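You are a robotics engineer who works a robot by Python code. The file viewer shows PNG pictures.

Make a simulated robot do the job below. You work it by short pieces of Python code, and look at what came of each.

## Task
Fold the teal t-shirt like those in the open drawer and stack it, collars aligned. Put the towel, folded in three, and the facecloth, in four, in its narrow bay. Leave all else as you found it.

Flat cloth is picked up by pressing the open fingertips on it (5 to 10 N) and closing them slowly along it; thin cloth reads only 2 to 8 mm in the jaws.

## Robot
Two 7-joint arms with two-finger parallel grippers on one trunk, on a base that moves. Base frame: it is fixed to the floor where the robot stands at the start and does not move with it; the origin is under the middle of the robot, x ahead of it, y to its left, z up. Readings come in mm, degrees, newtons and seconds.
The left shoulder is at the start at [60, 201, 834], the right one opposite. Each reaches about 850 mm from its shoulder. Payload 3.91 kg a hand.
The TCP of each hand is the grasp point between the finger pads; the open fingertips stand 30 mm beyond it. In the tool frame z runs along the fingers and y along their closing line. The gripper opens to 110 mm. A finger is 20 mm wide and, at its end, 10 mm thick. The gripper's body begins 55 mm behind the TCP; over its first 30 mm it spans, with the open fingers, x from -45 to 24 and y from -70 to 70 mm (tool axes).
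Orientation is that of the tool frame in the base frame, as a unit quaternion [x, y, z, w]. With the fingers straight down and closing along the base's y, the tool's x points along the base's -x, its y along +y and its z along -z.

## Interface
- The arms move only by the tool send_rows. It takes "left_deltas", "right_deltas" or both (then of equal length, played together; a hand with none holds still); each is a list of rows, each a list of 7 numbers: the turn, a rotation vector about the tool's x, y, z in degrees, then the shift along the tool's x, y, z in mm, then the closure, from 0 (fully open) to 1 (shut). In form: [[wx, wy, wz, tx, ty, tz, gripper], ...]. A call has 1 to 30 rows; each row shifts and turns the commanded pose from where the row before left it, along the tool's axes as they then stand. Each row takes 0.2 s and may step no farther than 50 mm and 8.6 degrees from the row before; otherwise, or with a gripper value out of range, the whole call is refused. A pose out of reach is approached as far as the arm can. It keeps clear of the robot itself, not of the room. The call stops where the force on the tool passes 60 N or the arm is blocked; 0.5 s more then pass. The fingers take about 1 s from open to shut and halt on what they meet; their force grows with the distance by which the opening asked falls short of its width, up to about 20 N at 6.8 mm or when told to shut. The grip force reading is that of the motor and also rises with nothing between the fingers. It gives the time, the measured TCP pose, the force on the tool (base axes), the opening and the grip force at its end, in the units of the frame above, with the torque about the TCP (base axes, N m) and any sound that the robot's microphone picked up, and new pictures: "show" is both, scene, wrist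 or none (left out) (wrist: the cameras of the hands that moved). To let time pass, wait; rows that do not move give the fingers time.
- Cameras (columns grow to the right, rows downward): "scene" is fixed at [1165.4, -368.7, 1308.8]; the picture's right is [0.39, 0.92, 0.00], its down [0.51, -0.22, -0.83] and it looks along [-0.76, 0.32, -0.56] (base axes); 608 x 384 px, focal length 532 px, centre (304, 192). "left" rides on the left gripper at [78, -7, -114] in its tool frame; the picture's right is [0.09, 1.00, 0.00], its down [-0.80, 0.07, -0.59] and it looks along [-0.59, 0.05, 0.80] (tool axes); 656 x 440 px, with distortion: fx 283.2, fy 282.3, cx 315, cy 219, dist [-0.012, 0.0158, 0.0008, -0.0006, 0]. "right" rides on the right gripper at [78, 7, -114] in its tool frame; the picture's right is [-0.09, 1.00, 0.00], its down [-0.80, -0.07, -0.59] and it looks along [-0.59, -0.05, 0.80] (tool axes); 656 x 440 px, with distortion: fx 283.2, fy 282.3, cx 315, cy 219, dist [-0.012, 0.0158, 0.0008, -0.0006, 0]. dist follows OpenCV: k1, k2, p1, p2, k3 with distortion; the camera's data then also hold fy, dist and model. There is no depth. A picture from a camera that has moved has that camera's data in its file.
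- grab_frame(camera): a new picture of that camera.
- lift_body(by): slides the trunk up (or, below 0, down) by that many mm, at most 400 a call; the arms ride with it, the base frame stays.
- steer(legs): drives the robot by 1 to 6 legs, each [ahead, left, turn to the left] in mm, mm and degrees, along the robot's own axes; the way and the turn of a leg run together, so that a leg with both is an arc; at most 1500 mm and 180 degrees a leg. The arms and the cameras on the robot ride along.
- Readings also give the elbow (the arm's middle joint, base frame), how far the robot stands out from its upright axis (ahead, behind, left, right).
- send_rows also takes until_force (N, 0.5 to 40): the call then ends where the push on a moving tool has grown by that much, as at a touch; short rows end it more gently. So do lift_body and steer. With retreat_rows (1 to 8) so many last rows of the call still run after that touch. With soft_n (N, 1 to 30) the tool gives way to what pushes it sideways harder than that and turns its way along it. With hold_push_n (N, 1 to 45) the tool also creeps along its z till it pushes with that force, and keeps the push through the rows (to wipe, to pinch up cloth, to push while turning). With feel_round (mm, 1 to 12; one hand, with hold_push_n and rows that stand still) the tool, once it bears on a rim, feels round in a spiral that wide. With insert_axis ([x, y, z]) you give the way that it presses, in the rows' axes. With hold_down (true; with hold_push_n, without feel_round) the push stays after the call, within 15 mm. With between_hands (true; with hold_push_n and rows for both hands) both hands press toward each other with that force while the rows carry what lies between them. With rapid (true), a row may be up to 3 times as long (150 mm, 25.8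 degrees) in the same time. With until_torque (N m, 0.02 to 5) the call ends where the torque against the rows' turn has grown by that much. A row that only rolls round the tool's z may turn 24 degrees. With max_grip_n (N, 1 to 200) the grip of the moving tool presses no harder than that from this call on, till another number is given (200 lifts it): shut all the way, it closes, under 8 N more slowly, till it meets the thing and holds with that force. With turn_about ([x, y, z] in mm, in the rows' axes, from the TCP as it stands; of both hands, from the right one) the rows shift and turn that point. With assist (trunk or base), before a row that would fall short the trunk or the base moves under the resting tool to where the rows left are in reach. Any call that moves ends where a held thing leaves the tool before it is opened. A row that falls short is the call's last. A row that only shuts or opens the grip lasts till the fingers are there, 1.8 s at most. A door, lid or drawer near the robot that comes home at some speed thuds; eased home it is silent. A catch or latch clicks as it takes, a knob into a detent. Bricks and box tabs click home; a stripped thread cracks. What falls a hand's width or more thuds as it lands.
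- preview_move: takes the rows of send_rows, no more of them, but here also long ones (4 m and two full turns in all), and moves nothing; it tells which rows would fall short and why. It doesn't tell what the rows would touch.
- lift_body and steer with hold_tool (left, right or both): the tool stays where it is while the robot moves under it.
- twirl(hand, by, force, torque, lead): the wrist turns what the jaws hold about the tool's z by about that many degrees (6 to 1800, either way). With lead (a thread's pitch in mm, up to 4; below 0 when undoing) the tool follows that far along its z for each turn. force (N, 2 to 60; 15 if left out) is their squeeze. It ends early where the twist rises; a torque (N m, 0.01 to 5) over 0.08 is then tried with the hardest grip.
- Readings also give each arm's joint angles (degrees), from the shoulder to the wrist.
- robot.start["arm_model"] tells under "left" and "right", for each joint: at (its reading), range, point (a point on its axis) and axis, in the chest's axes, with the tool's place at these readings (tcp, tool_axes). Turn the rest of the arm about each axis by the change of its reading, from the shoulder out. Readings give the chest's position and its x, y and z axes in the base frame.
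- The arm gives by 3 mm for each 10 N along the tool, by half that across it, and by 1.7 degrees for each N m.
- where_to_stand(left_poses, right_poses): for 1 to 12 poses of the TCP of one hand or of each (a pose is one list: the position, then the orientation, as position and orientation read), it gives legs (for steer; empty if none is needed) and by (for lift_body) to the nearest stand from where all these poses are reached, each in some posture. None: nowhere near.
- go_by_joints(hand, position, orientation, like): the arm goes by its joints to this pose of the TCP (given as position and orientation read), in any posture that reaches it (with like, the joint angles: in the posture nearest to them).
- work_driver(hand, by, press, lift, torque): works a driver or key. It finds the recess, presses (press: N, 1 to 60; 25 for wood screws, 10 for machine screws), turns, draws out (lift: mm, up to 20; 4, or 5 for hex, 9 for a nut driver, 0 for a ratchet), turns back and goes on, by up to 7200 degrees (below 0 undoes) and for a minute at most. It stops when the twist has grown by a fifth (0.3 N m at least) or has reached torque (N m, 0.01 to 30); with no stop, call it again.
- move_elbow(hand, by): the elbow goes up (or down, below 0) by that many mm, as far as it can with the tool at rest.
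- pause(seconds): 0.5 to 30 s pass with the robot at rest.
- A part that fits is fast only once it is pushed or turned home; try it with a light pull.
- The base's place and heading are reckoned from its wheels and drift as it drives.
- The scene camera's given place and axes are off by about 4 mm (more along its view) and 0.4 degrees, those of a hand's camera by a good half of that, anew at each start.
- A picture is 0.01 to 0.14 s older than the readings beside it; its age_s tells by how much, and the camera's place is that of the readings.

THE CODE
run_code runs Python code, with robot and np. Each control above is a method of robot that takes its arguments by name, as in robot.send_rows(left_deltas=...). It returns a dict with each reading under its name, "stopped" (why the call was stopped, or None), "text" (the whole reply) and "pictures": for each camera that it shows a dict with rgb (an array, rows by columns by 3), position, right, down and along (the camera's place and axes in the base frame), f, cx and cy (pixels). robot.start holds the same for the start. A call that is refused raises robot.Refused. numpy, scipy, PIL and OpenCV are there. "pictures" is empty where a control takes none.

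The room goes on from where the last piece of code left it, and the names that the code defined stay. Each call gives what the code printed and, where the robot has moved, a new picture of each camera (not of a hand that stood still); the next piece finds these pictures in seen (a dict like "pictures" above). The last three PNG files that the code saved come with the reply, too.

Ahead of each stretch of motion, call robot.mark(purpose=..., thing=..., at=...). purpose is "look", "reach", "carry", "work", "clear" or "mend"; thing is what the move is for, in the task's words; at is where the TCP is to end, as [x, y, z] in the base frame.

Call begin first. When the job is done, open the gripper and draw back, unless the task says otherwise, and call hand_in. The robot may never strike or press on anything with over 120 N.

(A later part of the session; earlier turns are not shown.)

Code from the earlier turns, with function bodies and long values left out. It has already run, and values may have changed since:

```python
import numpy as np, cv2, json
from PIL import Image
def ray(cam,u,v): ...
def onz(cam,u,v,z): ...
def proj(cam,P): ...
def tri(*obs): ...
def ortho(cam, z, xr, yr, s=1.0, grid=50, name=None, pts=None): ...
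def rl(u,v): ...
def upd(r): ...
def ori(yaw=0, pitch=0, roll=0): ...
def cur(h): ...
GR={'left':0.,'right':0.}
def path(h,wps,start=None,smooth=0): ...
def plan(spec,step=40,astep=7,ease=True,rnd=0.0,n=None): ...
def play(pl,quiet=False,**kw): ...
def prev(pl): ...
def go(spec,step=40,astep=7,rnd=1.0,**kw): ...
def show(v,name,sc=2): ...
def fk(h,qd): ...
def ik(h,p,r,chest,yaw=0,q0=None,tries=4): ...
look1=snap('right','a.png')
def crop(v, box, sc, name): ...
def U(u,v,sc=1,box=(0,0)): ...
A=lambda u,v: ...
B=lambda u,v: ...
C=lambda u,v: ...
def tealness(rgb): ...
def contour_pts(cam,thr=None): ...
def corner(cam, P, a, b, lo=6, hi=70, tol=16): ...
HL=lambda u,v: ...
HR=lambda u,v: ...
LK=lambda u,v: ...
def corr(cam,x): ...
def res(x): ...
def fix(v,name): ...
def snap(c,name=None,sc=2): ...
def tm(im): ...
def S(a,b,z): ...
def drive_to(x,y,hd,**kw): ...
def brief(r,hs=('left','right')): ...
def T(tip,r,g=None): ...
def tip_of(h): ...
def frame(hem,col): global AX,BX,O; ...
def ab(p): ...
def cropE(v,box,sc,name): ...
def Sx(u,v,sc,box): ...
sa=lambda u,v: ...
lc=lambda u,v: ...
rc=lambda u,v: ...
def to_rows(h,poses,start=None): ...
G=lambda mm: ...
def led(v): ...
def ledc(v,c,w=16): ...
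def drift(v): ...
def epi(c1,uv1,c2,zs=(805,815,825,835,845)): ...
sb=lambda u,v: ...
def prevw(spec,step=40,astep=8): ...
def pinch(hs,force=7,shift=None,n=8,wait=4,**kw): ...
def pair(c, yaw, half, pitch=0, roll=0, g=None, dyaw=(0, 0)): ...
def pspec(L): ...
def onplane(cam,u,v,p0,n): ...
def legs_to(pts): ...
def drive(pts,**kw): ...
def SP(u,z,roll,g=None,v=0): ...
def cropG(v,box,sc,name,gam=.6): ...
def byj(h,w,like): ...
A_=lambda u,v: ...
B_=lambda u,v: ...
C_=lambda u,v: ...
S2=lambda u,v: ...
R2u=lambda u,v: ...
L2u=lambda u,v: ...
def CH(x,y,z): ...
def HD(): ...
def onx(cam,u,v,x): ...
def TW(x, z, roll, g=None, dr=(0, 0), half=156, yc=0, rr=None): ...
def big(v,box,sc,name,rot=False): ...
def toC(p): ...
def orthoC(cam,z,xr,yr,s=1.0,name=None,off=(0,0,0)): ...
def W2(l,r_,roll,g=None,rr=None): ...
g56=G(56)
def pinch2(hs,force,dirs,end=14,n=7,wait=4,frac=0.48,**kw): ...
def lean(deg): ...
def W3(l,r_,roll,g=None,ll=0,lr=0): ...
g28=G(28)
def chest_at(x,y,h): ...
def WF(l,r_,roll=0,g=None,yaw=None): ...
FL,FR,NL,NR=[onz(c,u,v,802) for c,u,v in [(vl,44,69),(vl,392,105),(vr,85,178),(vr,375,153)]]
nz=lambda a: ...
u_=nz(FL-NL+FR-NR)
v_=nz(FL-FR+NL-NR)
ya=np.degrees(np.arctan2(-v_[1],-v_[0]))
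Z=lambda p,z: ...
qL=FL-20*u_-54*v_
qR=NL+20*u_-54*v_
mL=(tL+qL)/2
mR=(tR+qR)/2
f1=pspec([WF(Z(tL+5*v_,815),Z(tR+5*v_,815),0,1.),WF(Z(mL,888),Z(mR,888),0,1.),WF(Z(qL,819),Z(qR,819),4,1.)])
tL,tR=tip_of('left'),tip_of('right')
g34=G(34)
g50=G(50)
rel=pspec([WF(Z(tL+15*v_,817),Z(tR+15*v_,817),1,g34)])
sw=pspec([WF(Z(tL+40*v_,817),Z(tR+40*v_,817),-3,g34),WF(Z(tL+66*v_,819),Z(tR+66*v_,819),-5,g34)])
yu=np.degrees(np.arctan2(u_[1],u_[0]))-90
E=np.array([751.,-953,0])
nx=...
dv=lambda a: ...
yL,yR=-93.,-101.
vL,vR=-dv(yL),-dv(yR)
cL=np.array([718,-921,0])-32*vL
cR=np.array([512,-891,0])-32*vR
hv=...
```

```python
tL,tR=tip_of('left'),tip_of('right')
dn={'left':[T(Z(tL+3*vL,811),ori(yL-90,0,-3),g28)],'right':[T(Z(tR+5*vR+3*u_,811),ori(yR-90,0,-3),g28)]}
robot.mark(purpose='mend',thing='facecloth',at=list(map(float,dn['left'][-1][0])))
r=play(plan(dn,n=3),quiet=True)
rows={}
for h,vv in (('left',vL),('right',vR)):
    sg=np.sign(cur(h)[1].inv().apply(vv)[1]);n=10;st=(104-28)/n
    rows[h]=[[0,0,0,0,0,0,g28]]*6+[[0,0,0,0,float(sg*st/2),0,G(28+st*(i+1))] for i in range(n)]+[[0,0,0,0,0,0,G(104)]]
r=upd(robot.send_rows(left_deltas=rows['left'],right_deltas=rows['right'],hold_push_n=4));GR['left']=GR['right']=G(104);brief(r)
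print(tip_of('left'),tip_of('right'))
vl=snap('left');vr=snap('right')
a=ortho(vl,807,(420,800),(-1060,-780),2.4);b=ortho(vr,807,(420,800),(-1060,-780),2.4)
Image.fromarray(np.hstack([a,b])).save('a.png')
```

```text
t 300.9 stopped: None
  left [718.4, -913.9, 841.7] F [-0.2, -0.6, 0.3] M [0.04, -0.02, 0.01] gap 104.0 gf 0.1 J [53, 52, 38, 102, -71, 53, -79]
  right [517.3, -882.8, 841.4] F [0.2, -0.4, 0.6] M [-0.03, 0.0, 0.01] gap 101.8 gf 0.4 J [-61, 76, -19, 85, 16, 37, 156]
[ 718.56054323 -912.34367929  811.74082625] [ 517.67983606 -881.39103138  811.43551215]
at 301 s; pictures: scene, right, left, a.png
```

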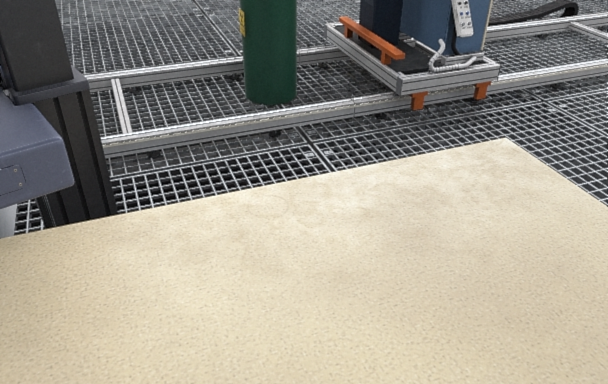

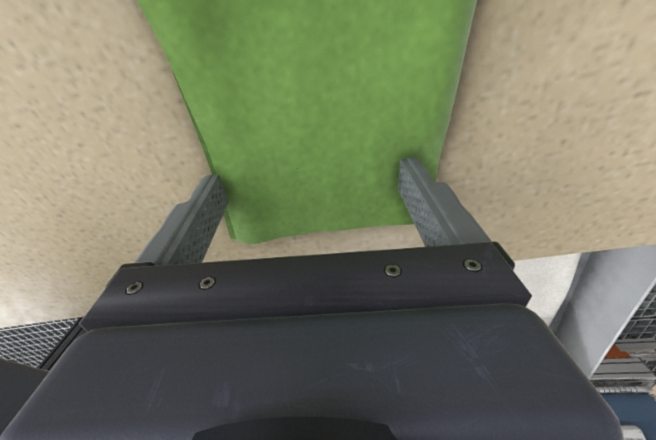

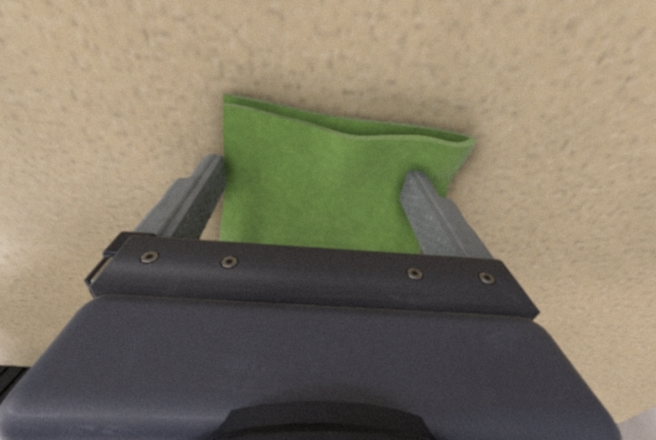

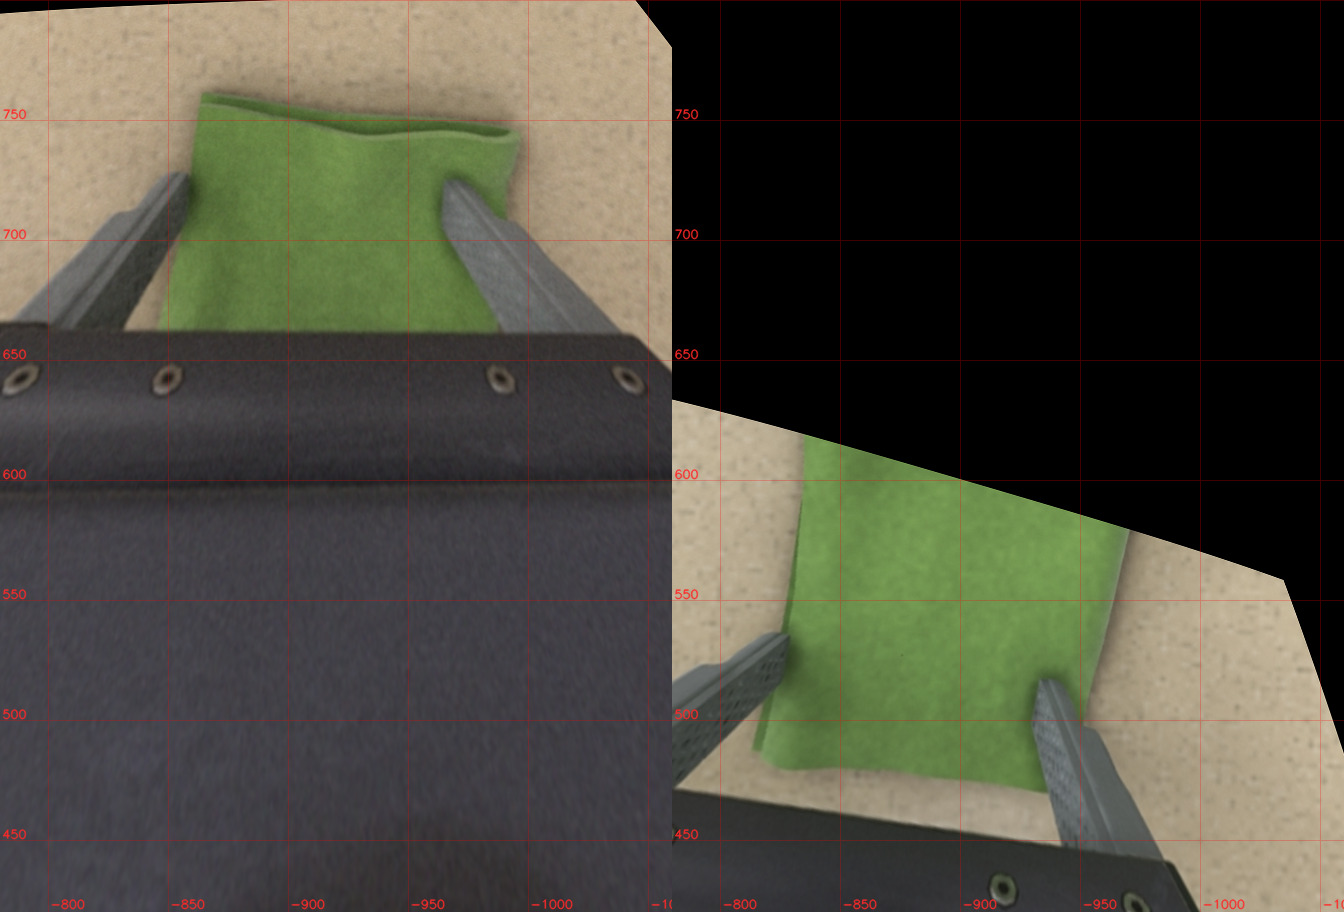

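```python
tL,tR=tip_of('left'),tip_of('right');g52=G(52)
Cc=np.array([615.,-905,0]);y2=-9-90
mv={'left':[T(Z(tL,845),ori(yL-90,0,-2),G(104)),T((790,-850,930),ori(yL-85),G(104)),T((810,-800,965),ori(yL-80),G(104))],
    'right':[T(Z(tR,845),ori(yR-88,0,-2),G(100)),T((545,-895,890),ori(yR-50),G(80)),T(Z(Cc,895),ori(y2),g52)]}
if prevw(mv):
    robot.mark(purpose='reach',thing='facecloth',at=list(map(float,mv['right'][-1][0])))
    r=go(mv,step=35,astep=8,rnd=0.6)
    print(tip_of('left'),tip_of('right'),r['left_elbow'],r['right_elbow'])
    vl=snap('left');vr=snap('right')
    a=ortho(vl,805,(420,800),(-1060,-760),2.4);b=ortho(vr,805,(420,800),(-1060,-760),2.4)
    Image.fromarray(np.hstack([a,b])).save('a.png')
```

```text
every row is in reach
t 304.2 stopped: None
  left [809.7, -799.7, 995.1] F [0.0, -0.3, -0.1] M [0.04, -0.03, 0.0] gap 104.0 gf 0.1 J [84, 23, 55, 105, -43, 57, -108]
  right [615.0, -905.5, 924.0] F [0.0, -0.2, -0.3] M [0.03, -0.01, 0.0] gap 53.3 gf 0.0 J [-54, 78, -2, 57, -11, 62, 83]
[ 809.58386864 -799.76721815  965.10030008] [ 614.75884621 -905.31166237  894.00156048] [697.0, -559.0, 1370.0] [350.0, -833.0, 1279.0]
at 304 s; pictures: scene, right, left, a.png
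```

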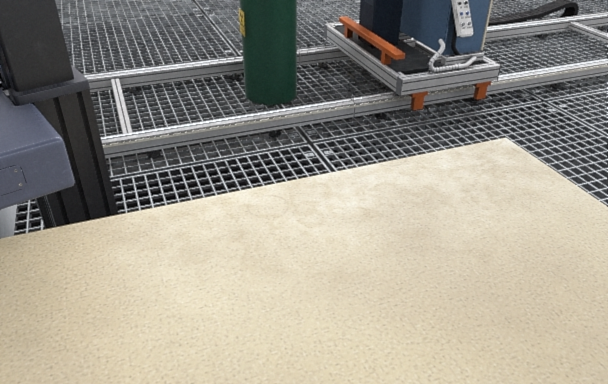

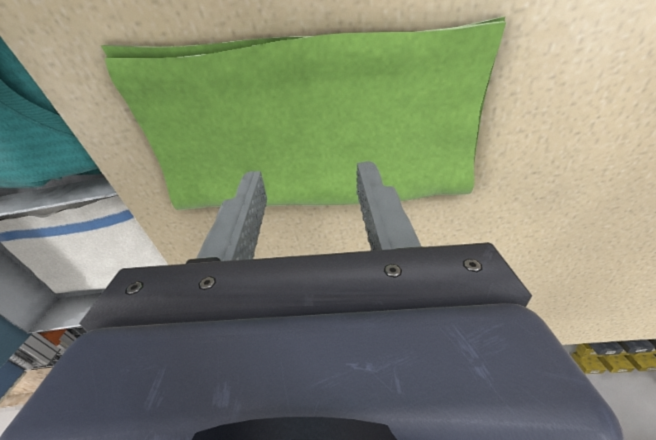

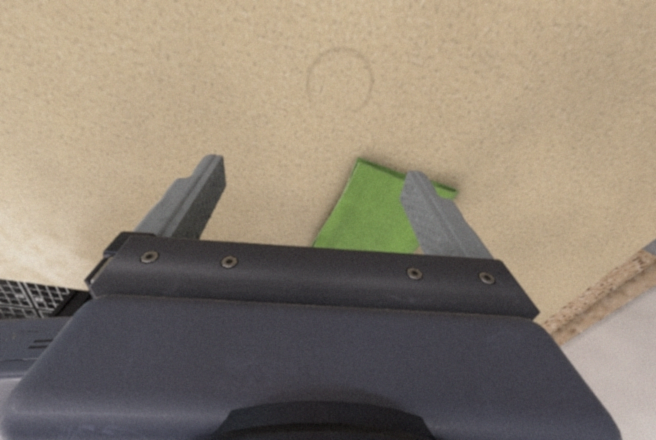

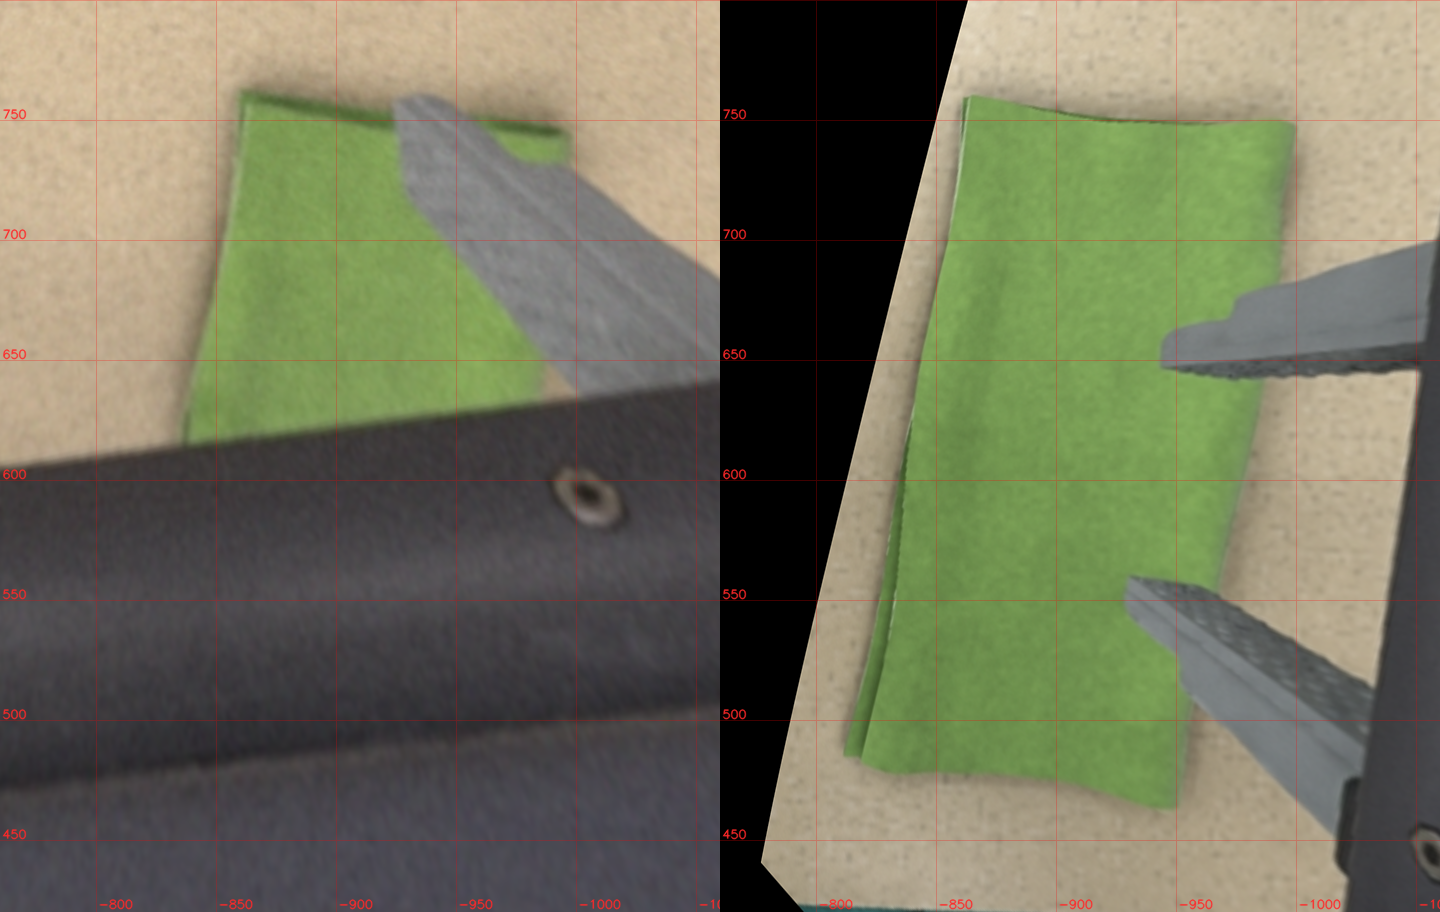

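```python
Cc=np.array([613.5,-909,0]);y2=-9.5-90;u2=dv(-9.5)
dn={'right':[T(Z(Cc,809),ori(y2),g56)]}
robot.mark(purpose='reach',thing='facecloth',at=list(map(float,dn['right'][-1][0])))
r=go(dn,step=28)
if not r['stopped']:
    robot.mark(purpose='work',thing='facecloth',at=list(map(float,cur('right')[0])))
    r=pinch2(['right'],7,{'right':u2},end=14,n=7,frac=0.)
    print(tip_of('right'))
    vl=snap('left');vr=snap('right')
    big(vl,(220,120,520,260),4,'a.png')
```

```text
t 305.5 stopped: None
  right [614.8, -908.7, 839.1] F [-0.2, 0.1, 0.9] M [0.02, 0.03, 0.01] gap 56.2 gf 0.0 J [-53, 87, -3, 56, -11, 53, 84]
t 310.7 stopped: None
  right [614.7, -909.3, 837.7] F [-0.3, 0.4, 8.5] M [0.08, 0.0, 0.02] gap 9.6 gf 20.4 J [-52, 87, -3, 56, -11, 53, 84]
[ 615.04538462 -909.24400628  807.7020405 ]
at 311 s; pictures: scene, right, a.png
```

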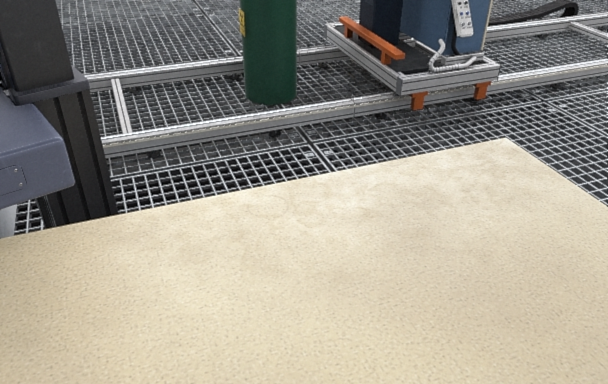

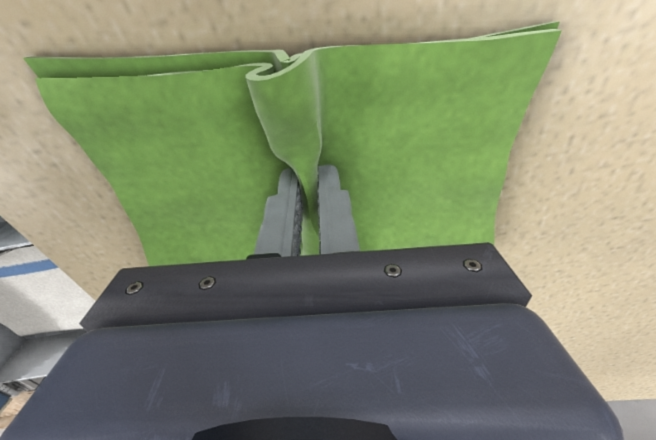

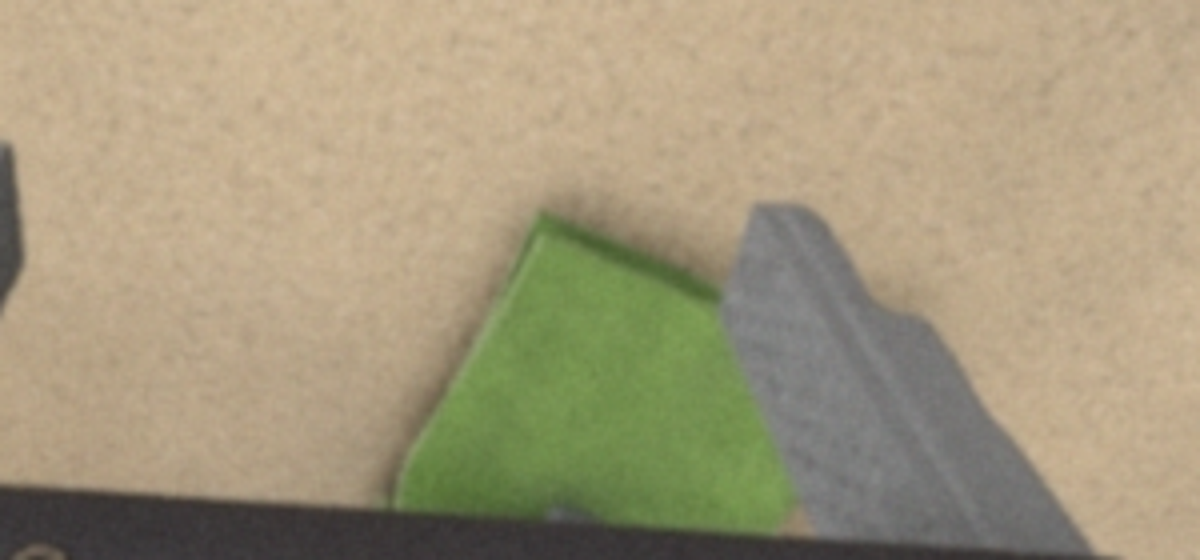

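```python
up={'right':[T(Z(Cc,900),ori(y2),1.),T(Z(Cc+[-15,-8,0],965),ori(y2+1),1.)]}
robot.mark(purpose='work',thing='facecloth',at=list(map(float,up['right'][-1][0])))
r=go(up,step=22,rnd=1.)
print(tip_of('right'))
vl=snap('left');vr=snap('right')
big(vr,(220,0,420,230),4,'a.png')
```

```text
t 312.8 stopped: None
  right [599.5, -915.7, 991.9] F [0.2, -0.1, -0.5] M [0.01, -0.03, -0.03] gap 9.2 gf 20.6 J [-55, 70, -3, 59, -10, 68, 82]
[ 599.14877744 -915.84380199  961.9024007 ]
at 313 s; pictures: scene, right, a.png
```

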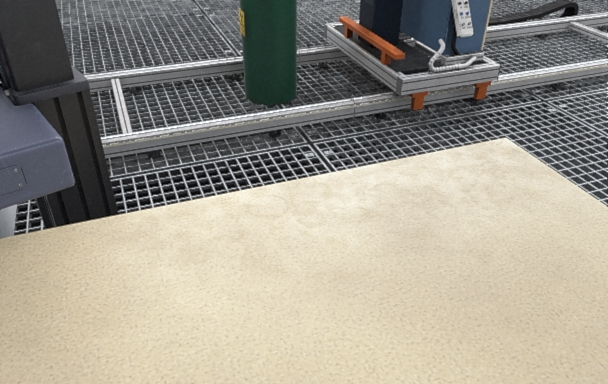

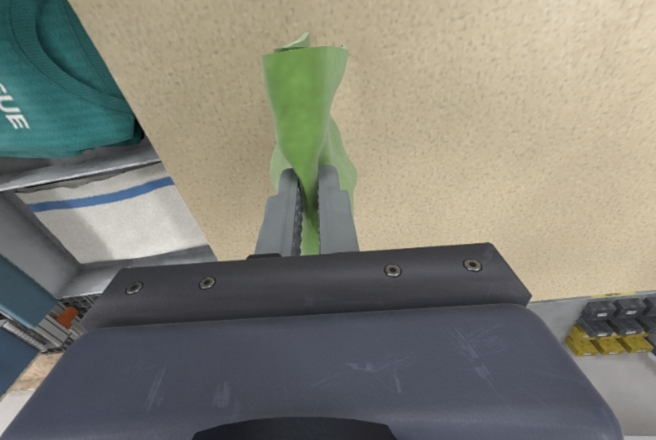

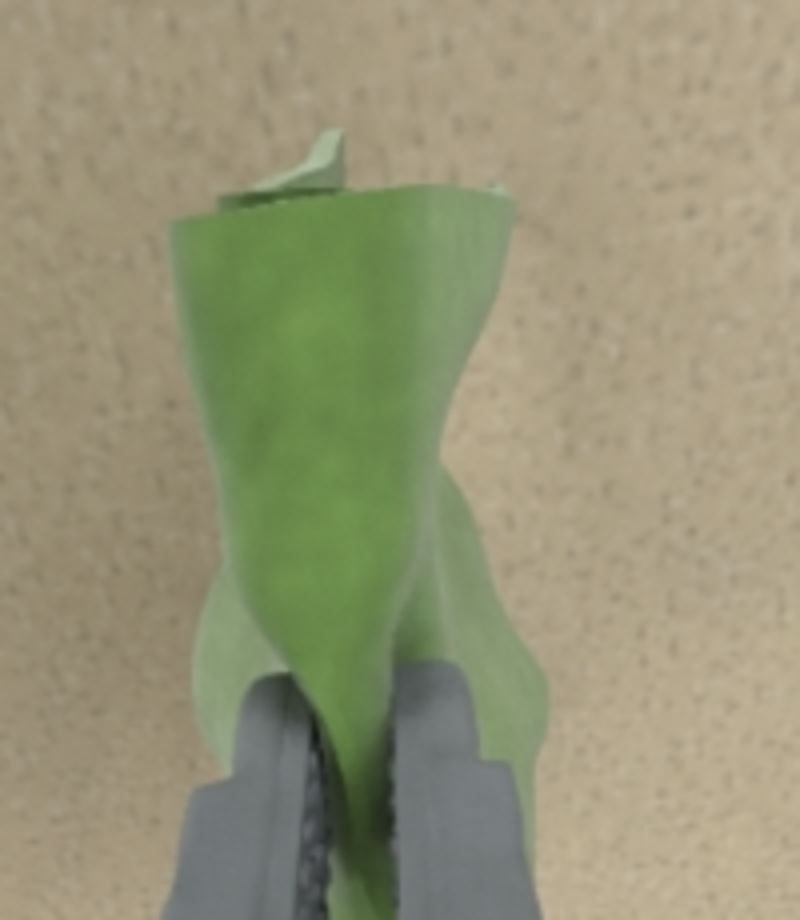

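```python
d1,d2=onz(vr,20,182,685),onz(vr,158,159,685);print(d1.round(),d2.round())
dy=np.mean([d[1]-np.interp(d[0],[62,305],[-953.4,-966]) for d in (d1,d2)]);print('dy',dy)
dy=float(np.clip(dy,-12,12))
yb=lambda x:-1097+dy-(x-142)*0.052
put={'right':[T((430,-1020,965),ori(-96,0,10),1.),T((315,yb(315),940),ori(-93,0,22),1.),T((275,yb(275),768),ori(-93,0,33),1.),T((178,yb(178),712),ori(-93,0,35),1.),T((112,yb(112),646),ori(-93,0,35),1.)]}
if prevw(put):
    robot.mark(purpose='carry',thing='facecloth',at=list(map(float,put['right'][-1][0])))
    p1=plan({'right':put['right']},step=32,rnd=0.8)
    r=play(p1)
    print(tip_of('right'),r['right_elbow'])
    vr=snap('right');ortho(vr,635,(20,340),(-1250,-950),2.6,name='a.png')
```

```text
[  82. -950.  685.] [ 329. -967.  685.]
dy 1.4902200638856584
every row is in reach
t 320.9 stopped: None
  right [95.7, -1092.5, 667.7] F [0.8, 0.0, 0.9] M [0.01, -0.05, 0.0] gap 9.2 gf 19.8 J [56, 79, 25, 82, -18, 25, -18]
[  112.98235781 -1093.42110864   643.19547659] [-145.0, -952.0, 1090.0]
at 321 s; pictures: scene, right, a.png
```

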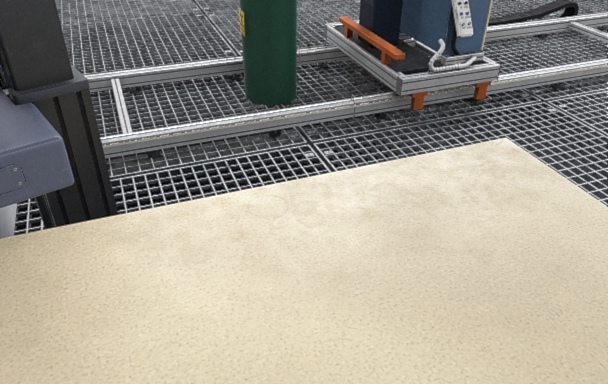

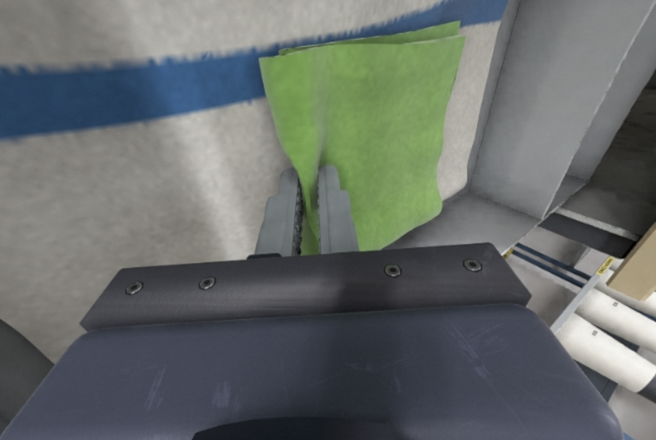

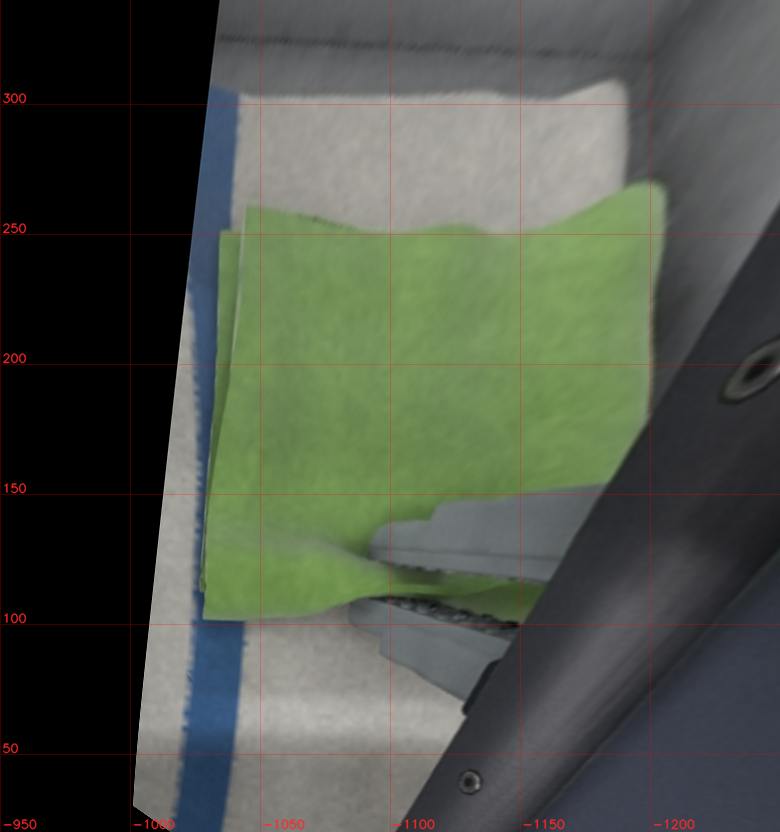

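```python
p,rr=cur('right');t0=tip_of('right');ax=rr.apply([0,0,1.]);sy=rr.apply([0,1.,0]);sy*=np.sign(sy[2]);print(ax,sy)
g36=G(36)
rel={'right':[T(t0+12*sy,rr,g36)]}
out={'right':[T(t0+12*sy-[45,0,-14],rr,g36),T(t0+12*sy-[62,-5,-70],ori(-93,0,26),G(50)),T((110,-1010,840),ori(-93,0,10),G(90))]}
if prevw({'right':rel['right']+out['right']}):
    robot.mark(purpose='clear',thing='facecloth',at=list(map(float,out['right'][-1][0])))
    r=play(plan(rel,n=4,ease=False),quiet=True)
    if not r['stopped']: r=go(out,step=28,rnd=0.6)
    print(tip_of('right'),r['right_elbow'])
    vr=snap('right');ortho(vr,640,(-60,380),(-1250,-950),2.2,name='a.png');big(vr,(230,0,560,230),4,'b.png')
```

```text
[ 0.57607859 -0.03070362 -0.81681745] [ 0.81580625 -0.04066371  0.57689395]
every row is in reach
t 324.7 stopped: None
  right [103.9, -1009.3, 870.0] F [0.0, -0.2, -0.3] M [0.02, -0.03, 0.0] gap 90.3 gf 0.0 J [15, 36, -5, 123, -22, 16, 19]
[  109.30364026 -1009.53036591   840.49156725] [-10.0, -923.0, 1363.0]
at 325 s; pictures: scene, right, a.png, b.png
```

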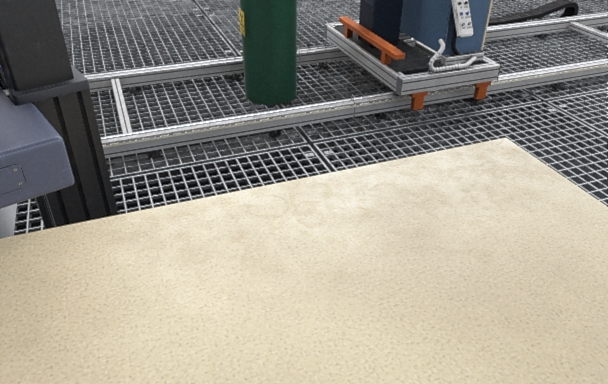

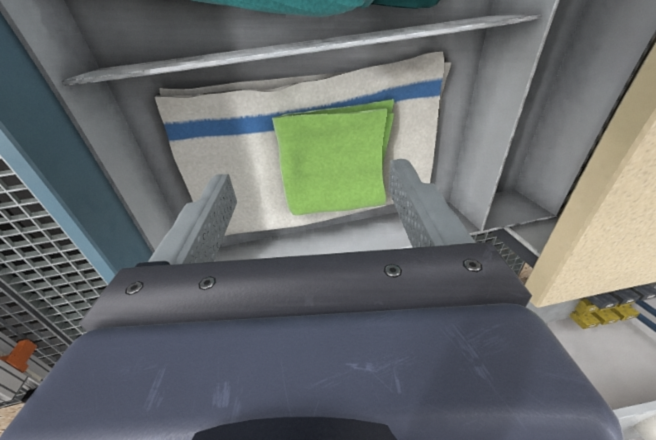

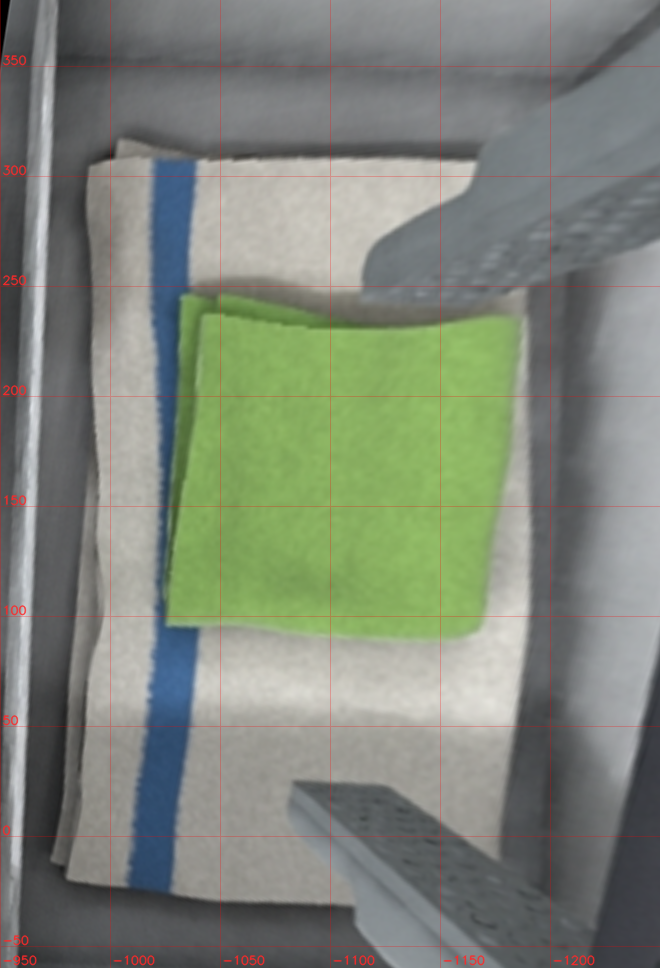

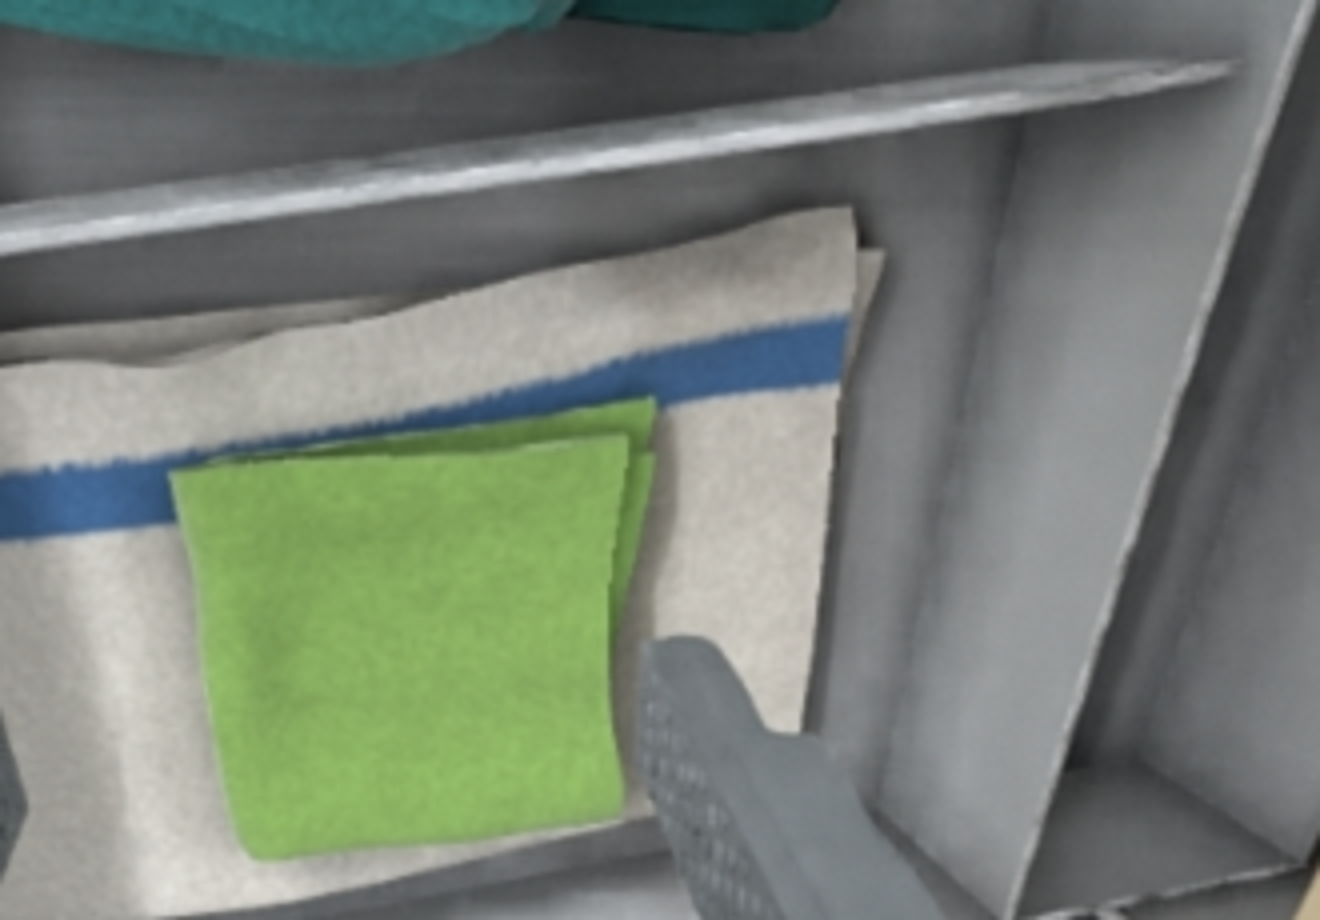

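```python
for nm,uv,z in [('rear wall top, right end',(481,229),697),('rear wall top, far',(556,5),697),('behind: top corner',(556,215),697),('behind: floor corner',(513,189),608),('bay floor corner',(447,199),608),('table edge',(540,303),799.5),('table edge2',(650,60),799.5),('front floor',(112,85),608)]:
    print(nm,onz(vr,*uv,z).round())
big(vr,(430,0,656,340),4,'a.png');show(look1,'b.png',2)
```

```text
rear wall top, right end [  365. -1231.   697.]
rear wall top, far [ 379. -962.  697.]
behind: top corner [  492. -1240.   697.]
behind: floor corner [  493. -1243.   608.]
bay floor corner [  363. -1231.   608.]
table edge [  390. -1289.   800.]
table edge2 [ 367. -996.  800.]
front floor [ -67. -966.  608.]
at 325 s; pictures: a.png, b.png
```

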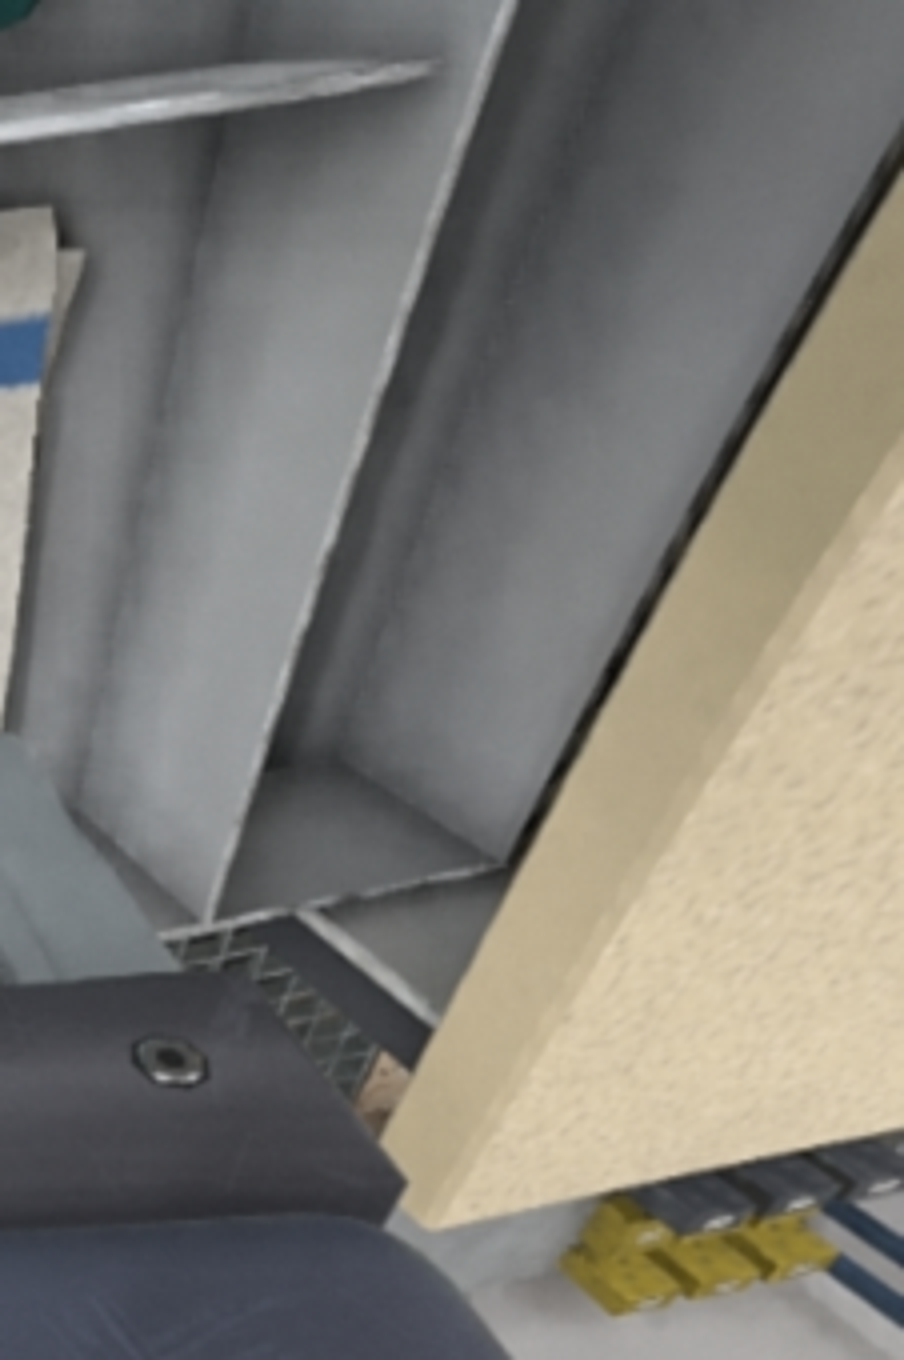

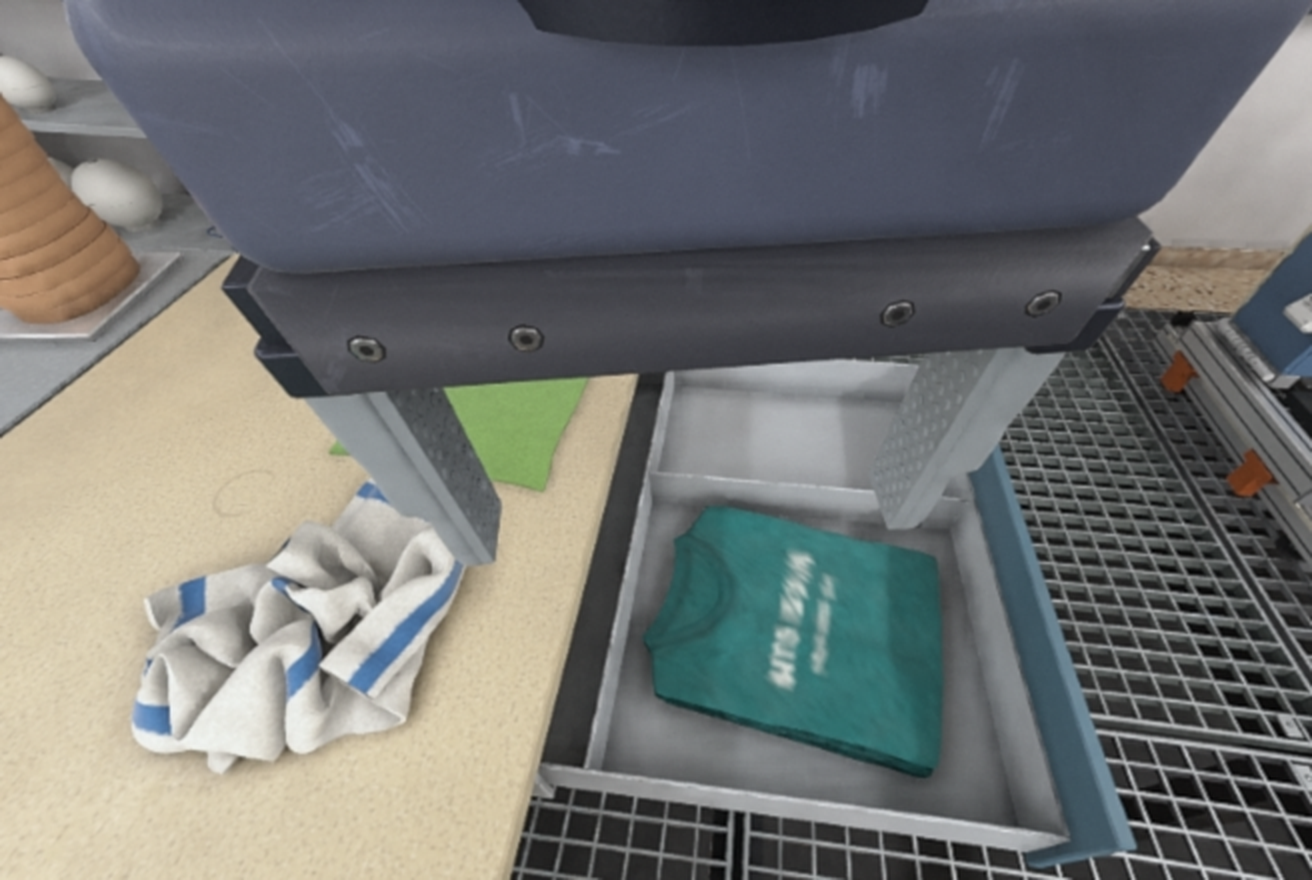

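```python
fin={'right':[T((130,-915,1010),ori(-96,0,0),0.)]}
if prevw(fin):
    robot.mark(purpose='clear',thing='facecloth',at=list(map(float,fin['right'][-1][0])))
    r=go(fin,step=40)
    vr=snap('right');vl=snap('left');vs=snap('scene')
    ortho(vr,660,(-100,420),(-1260,-740),1.8,name='a.png');show(vl,'b.png',1)
```

```text
every row is in reach
t 326.9 stopped: None
  right [130.3, -915.1, 1039.7] F [0.0, -0.2, -0.3] M [0.03, -0.02, 0.0] gap 109.9 gf 0.0 J [-18, 0, -8, 135, -26, 51, 48]
at 327 s; pictures: scene, right, a.png, b.png
```

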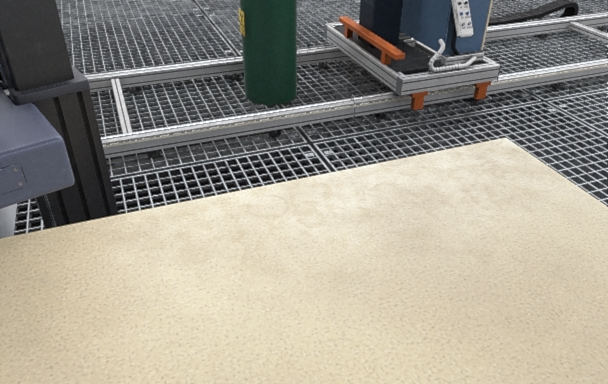

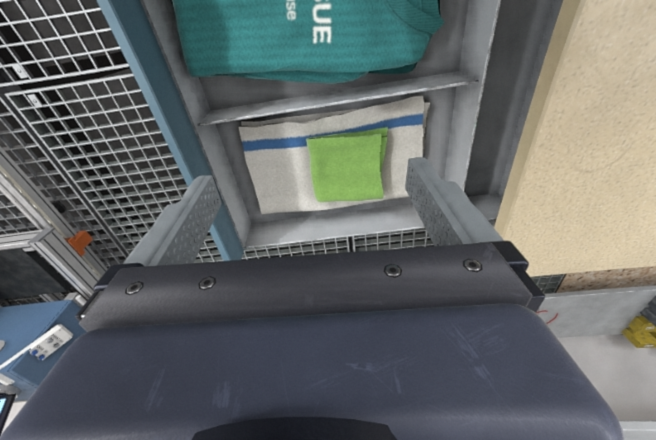

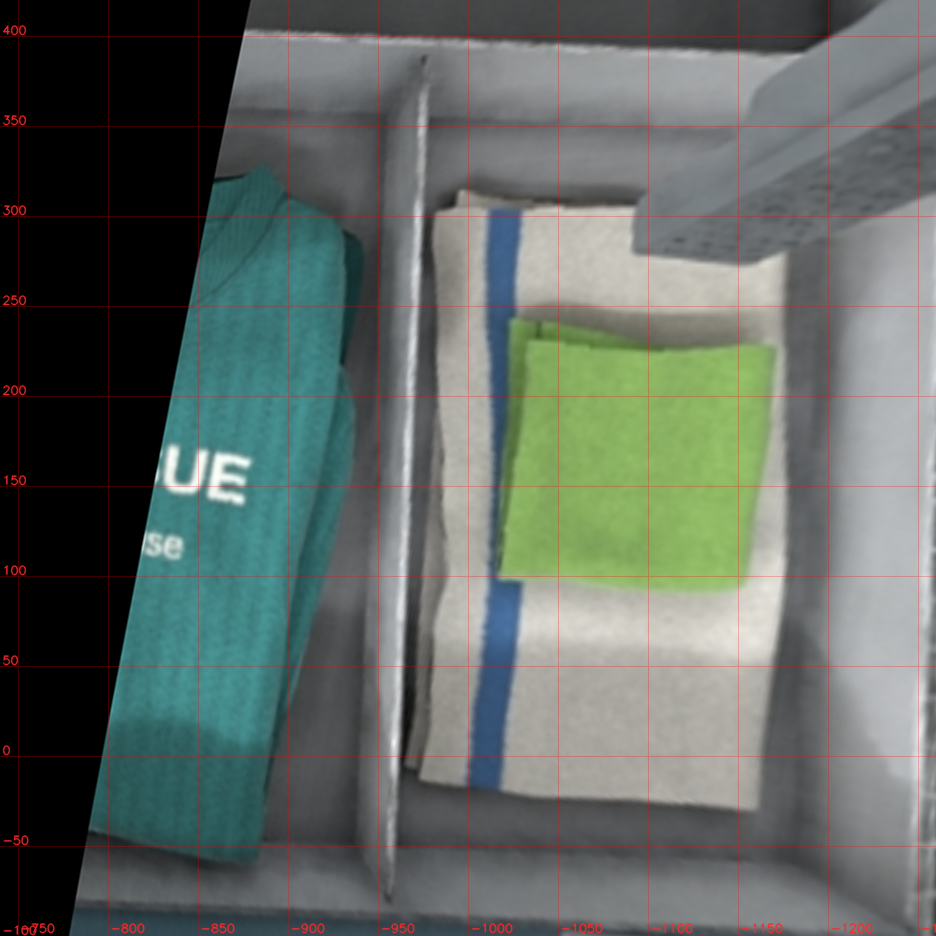

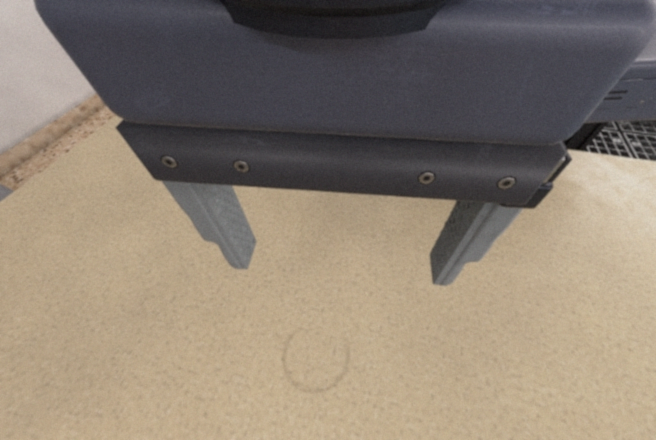

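Request:
hand_in()

```text
Handed in.
```

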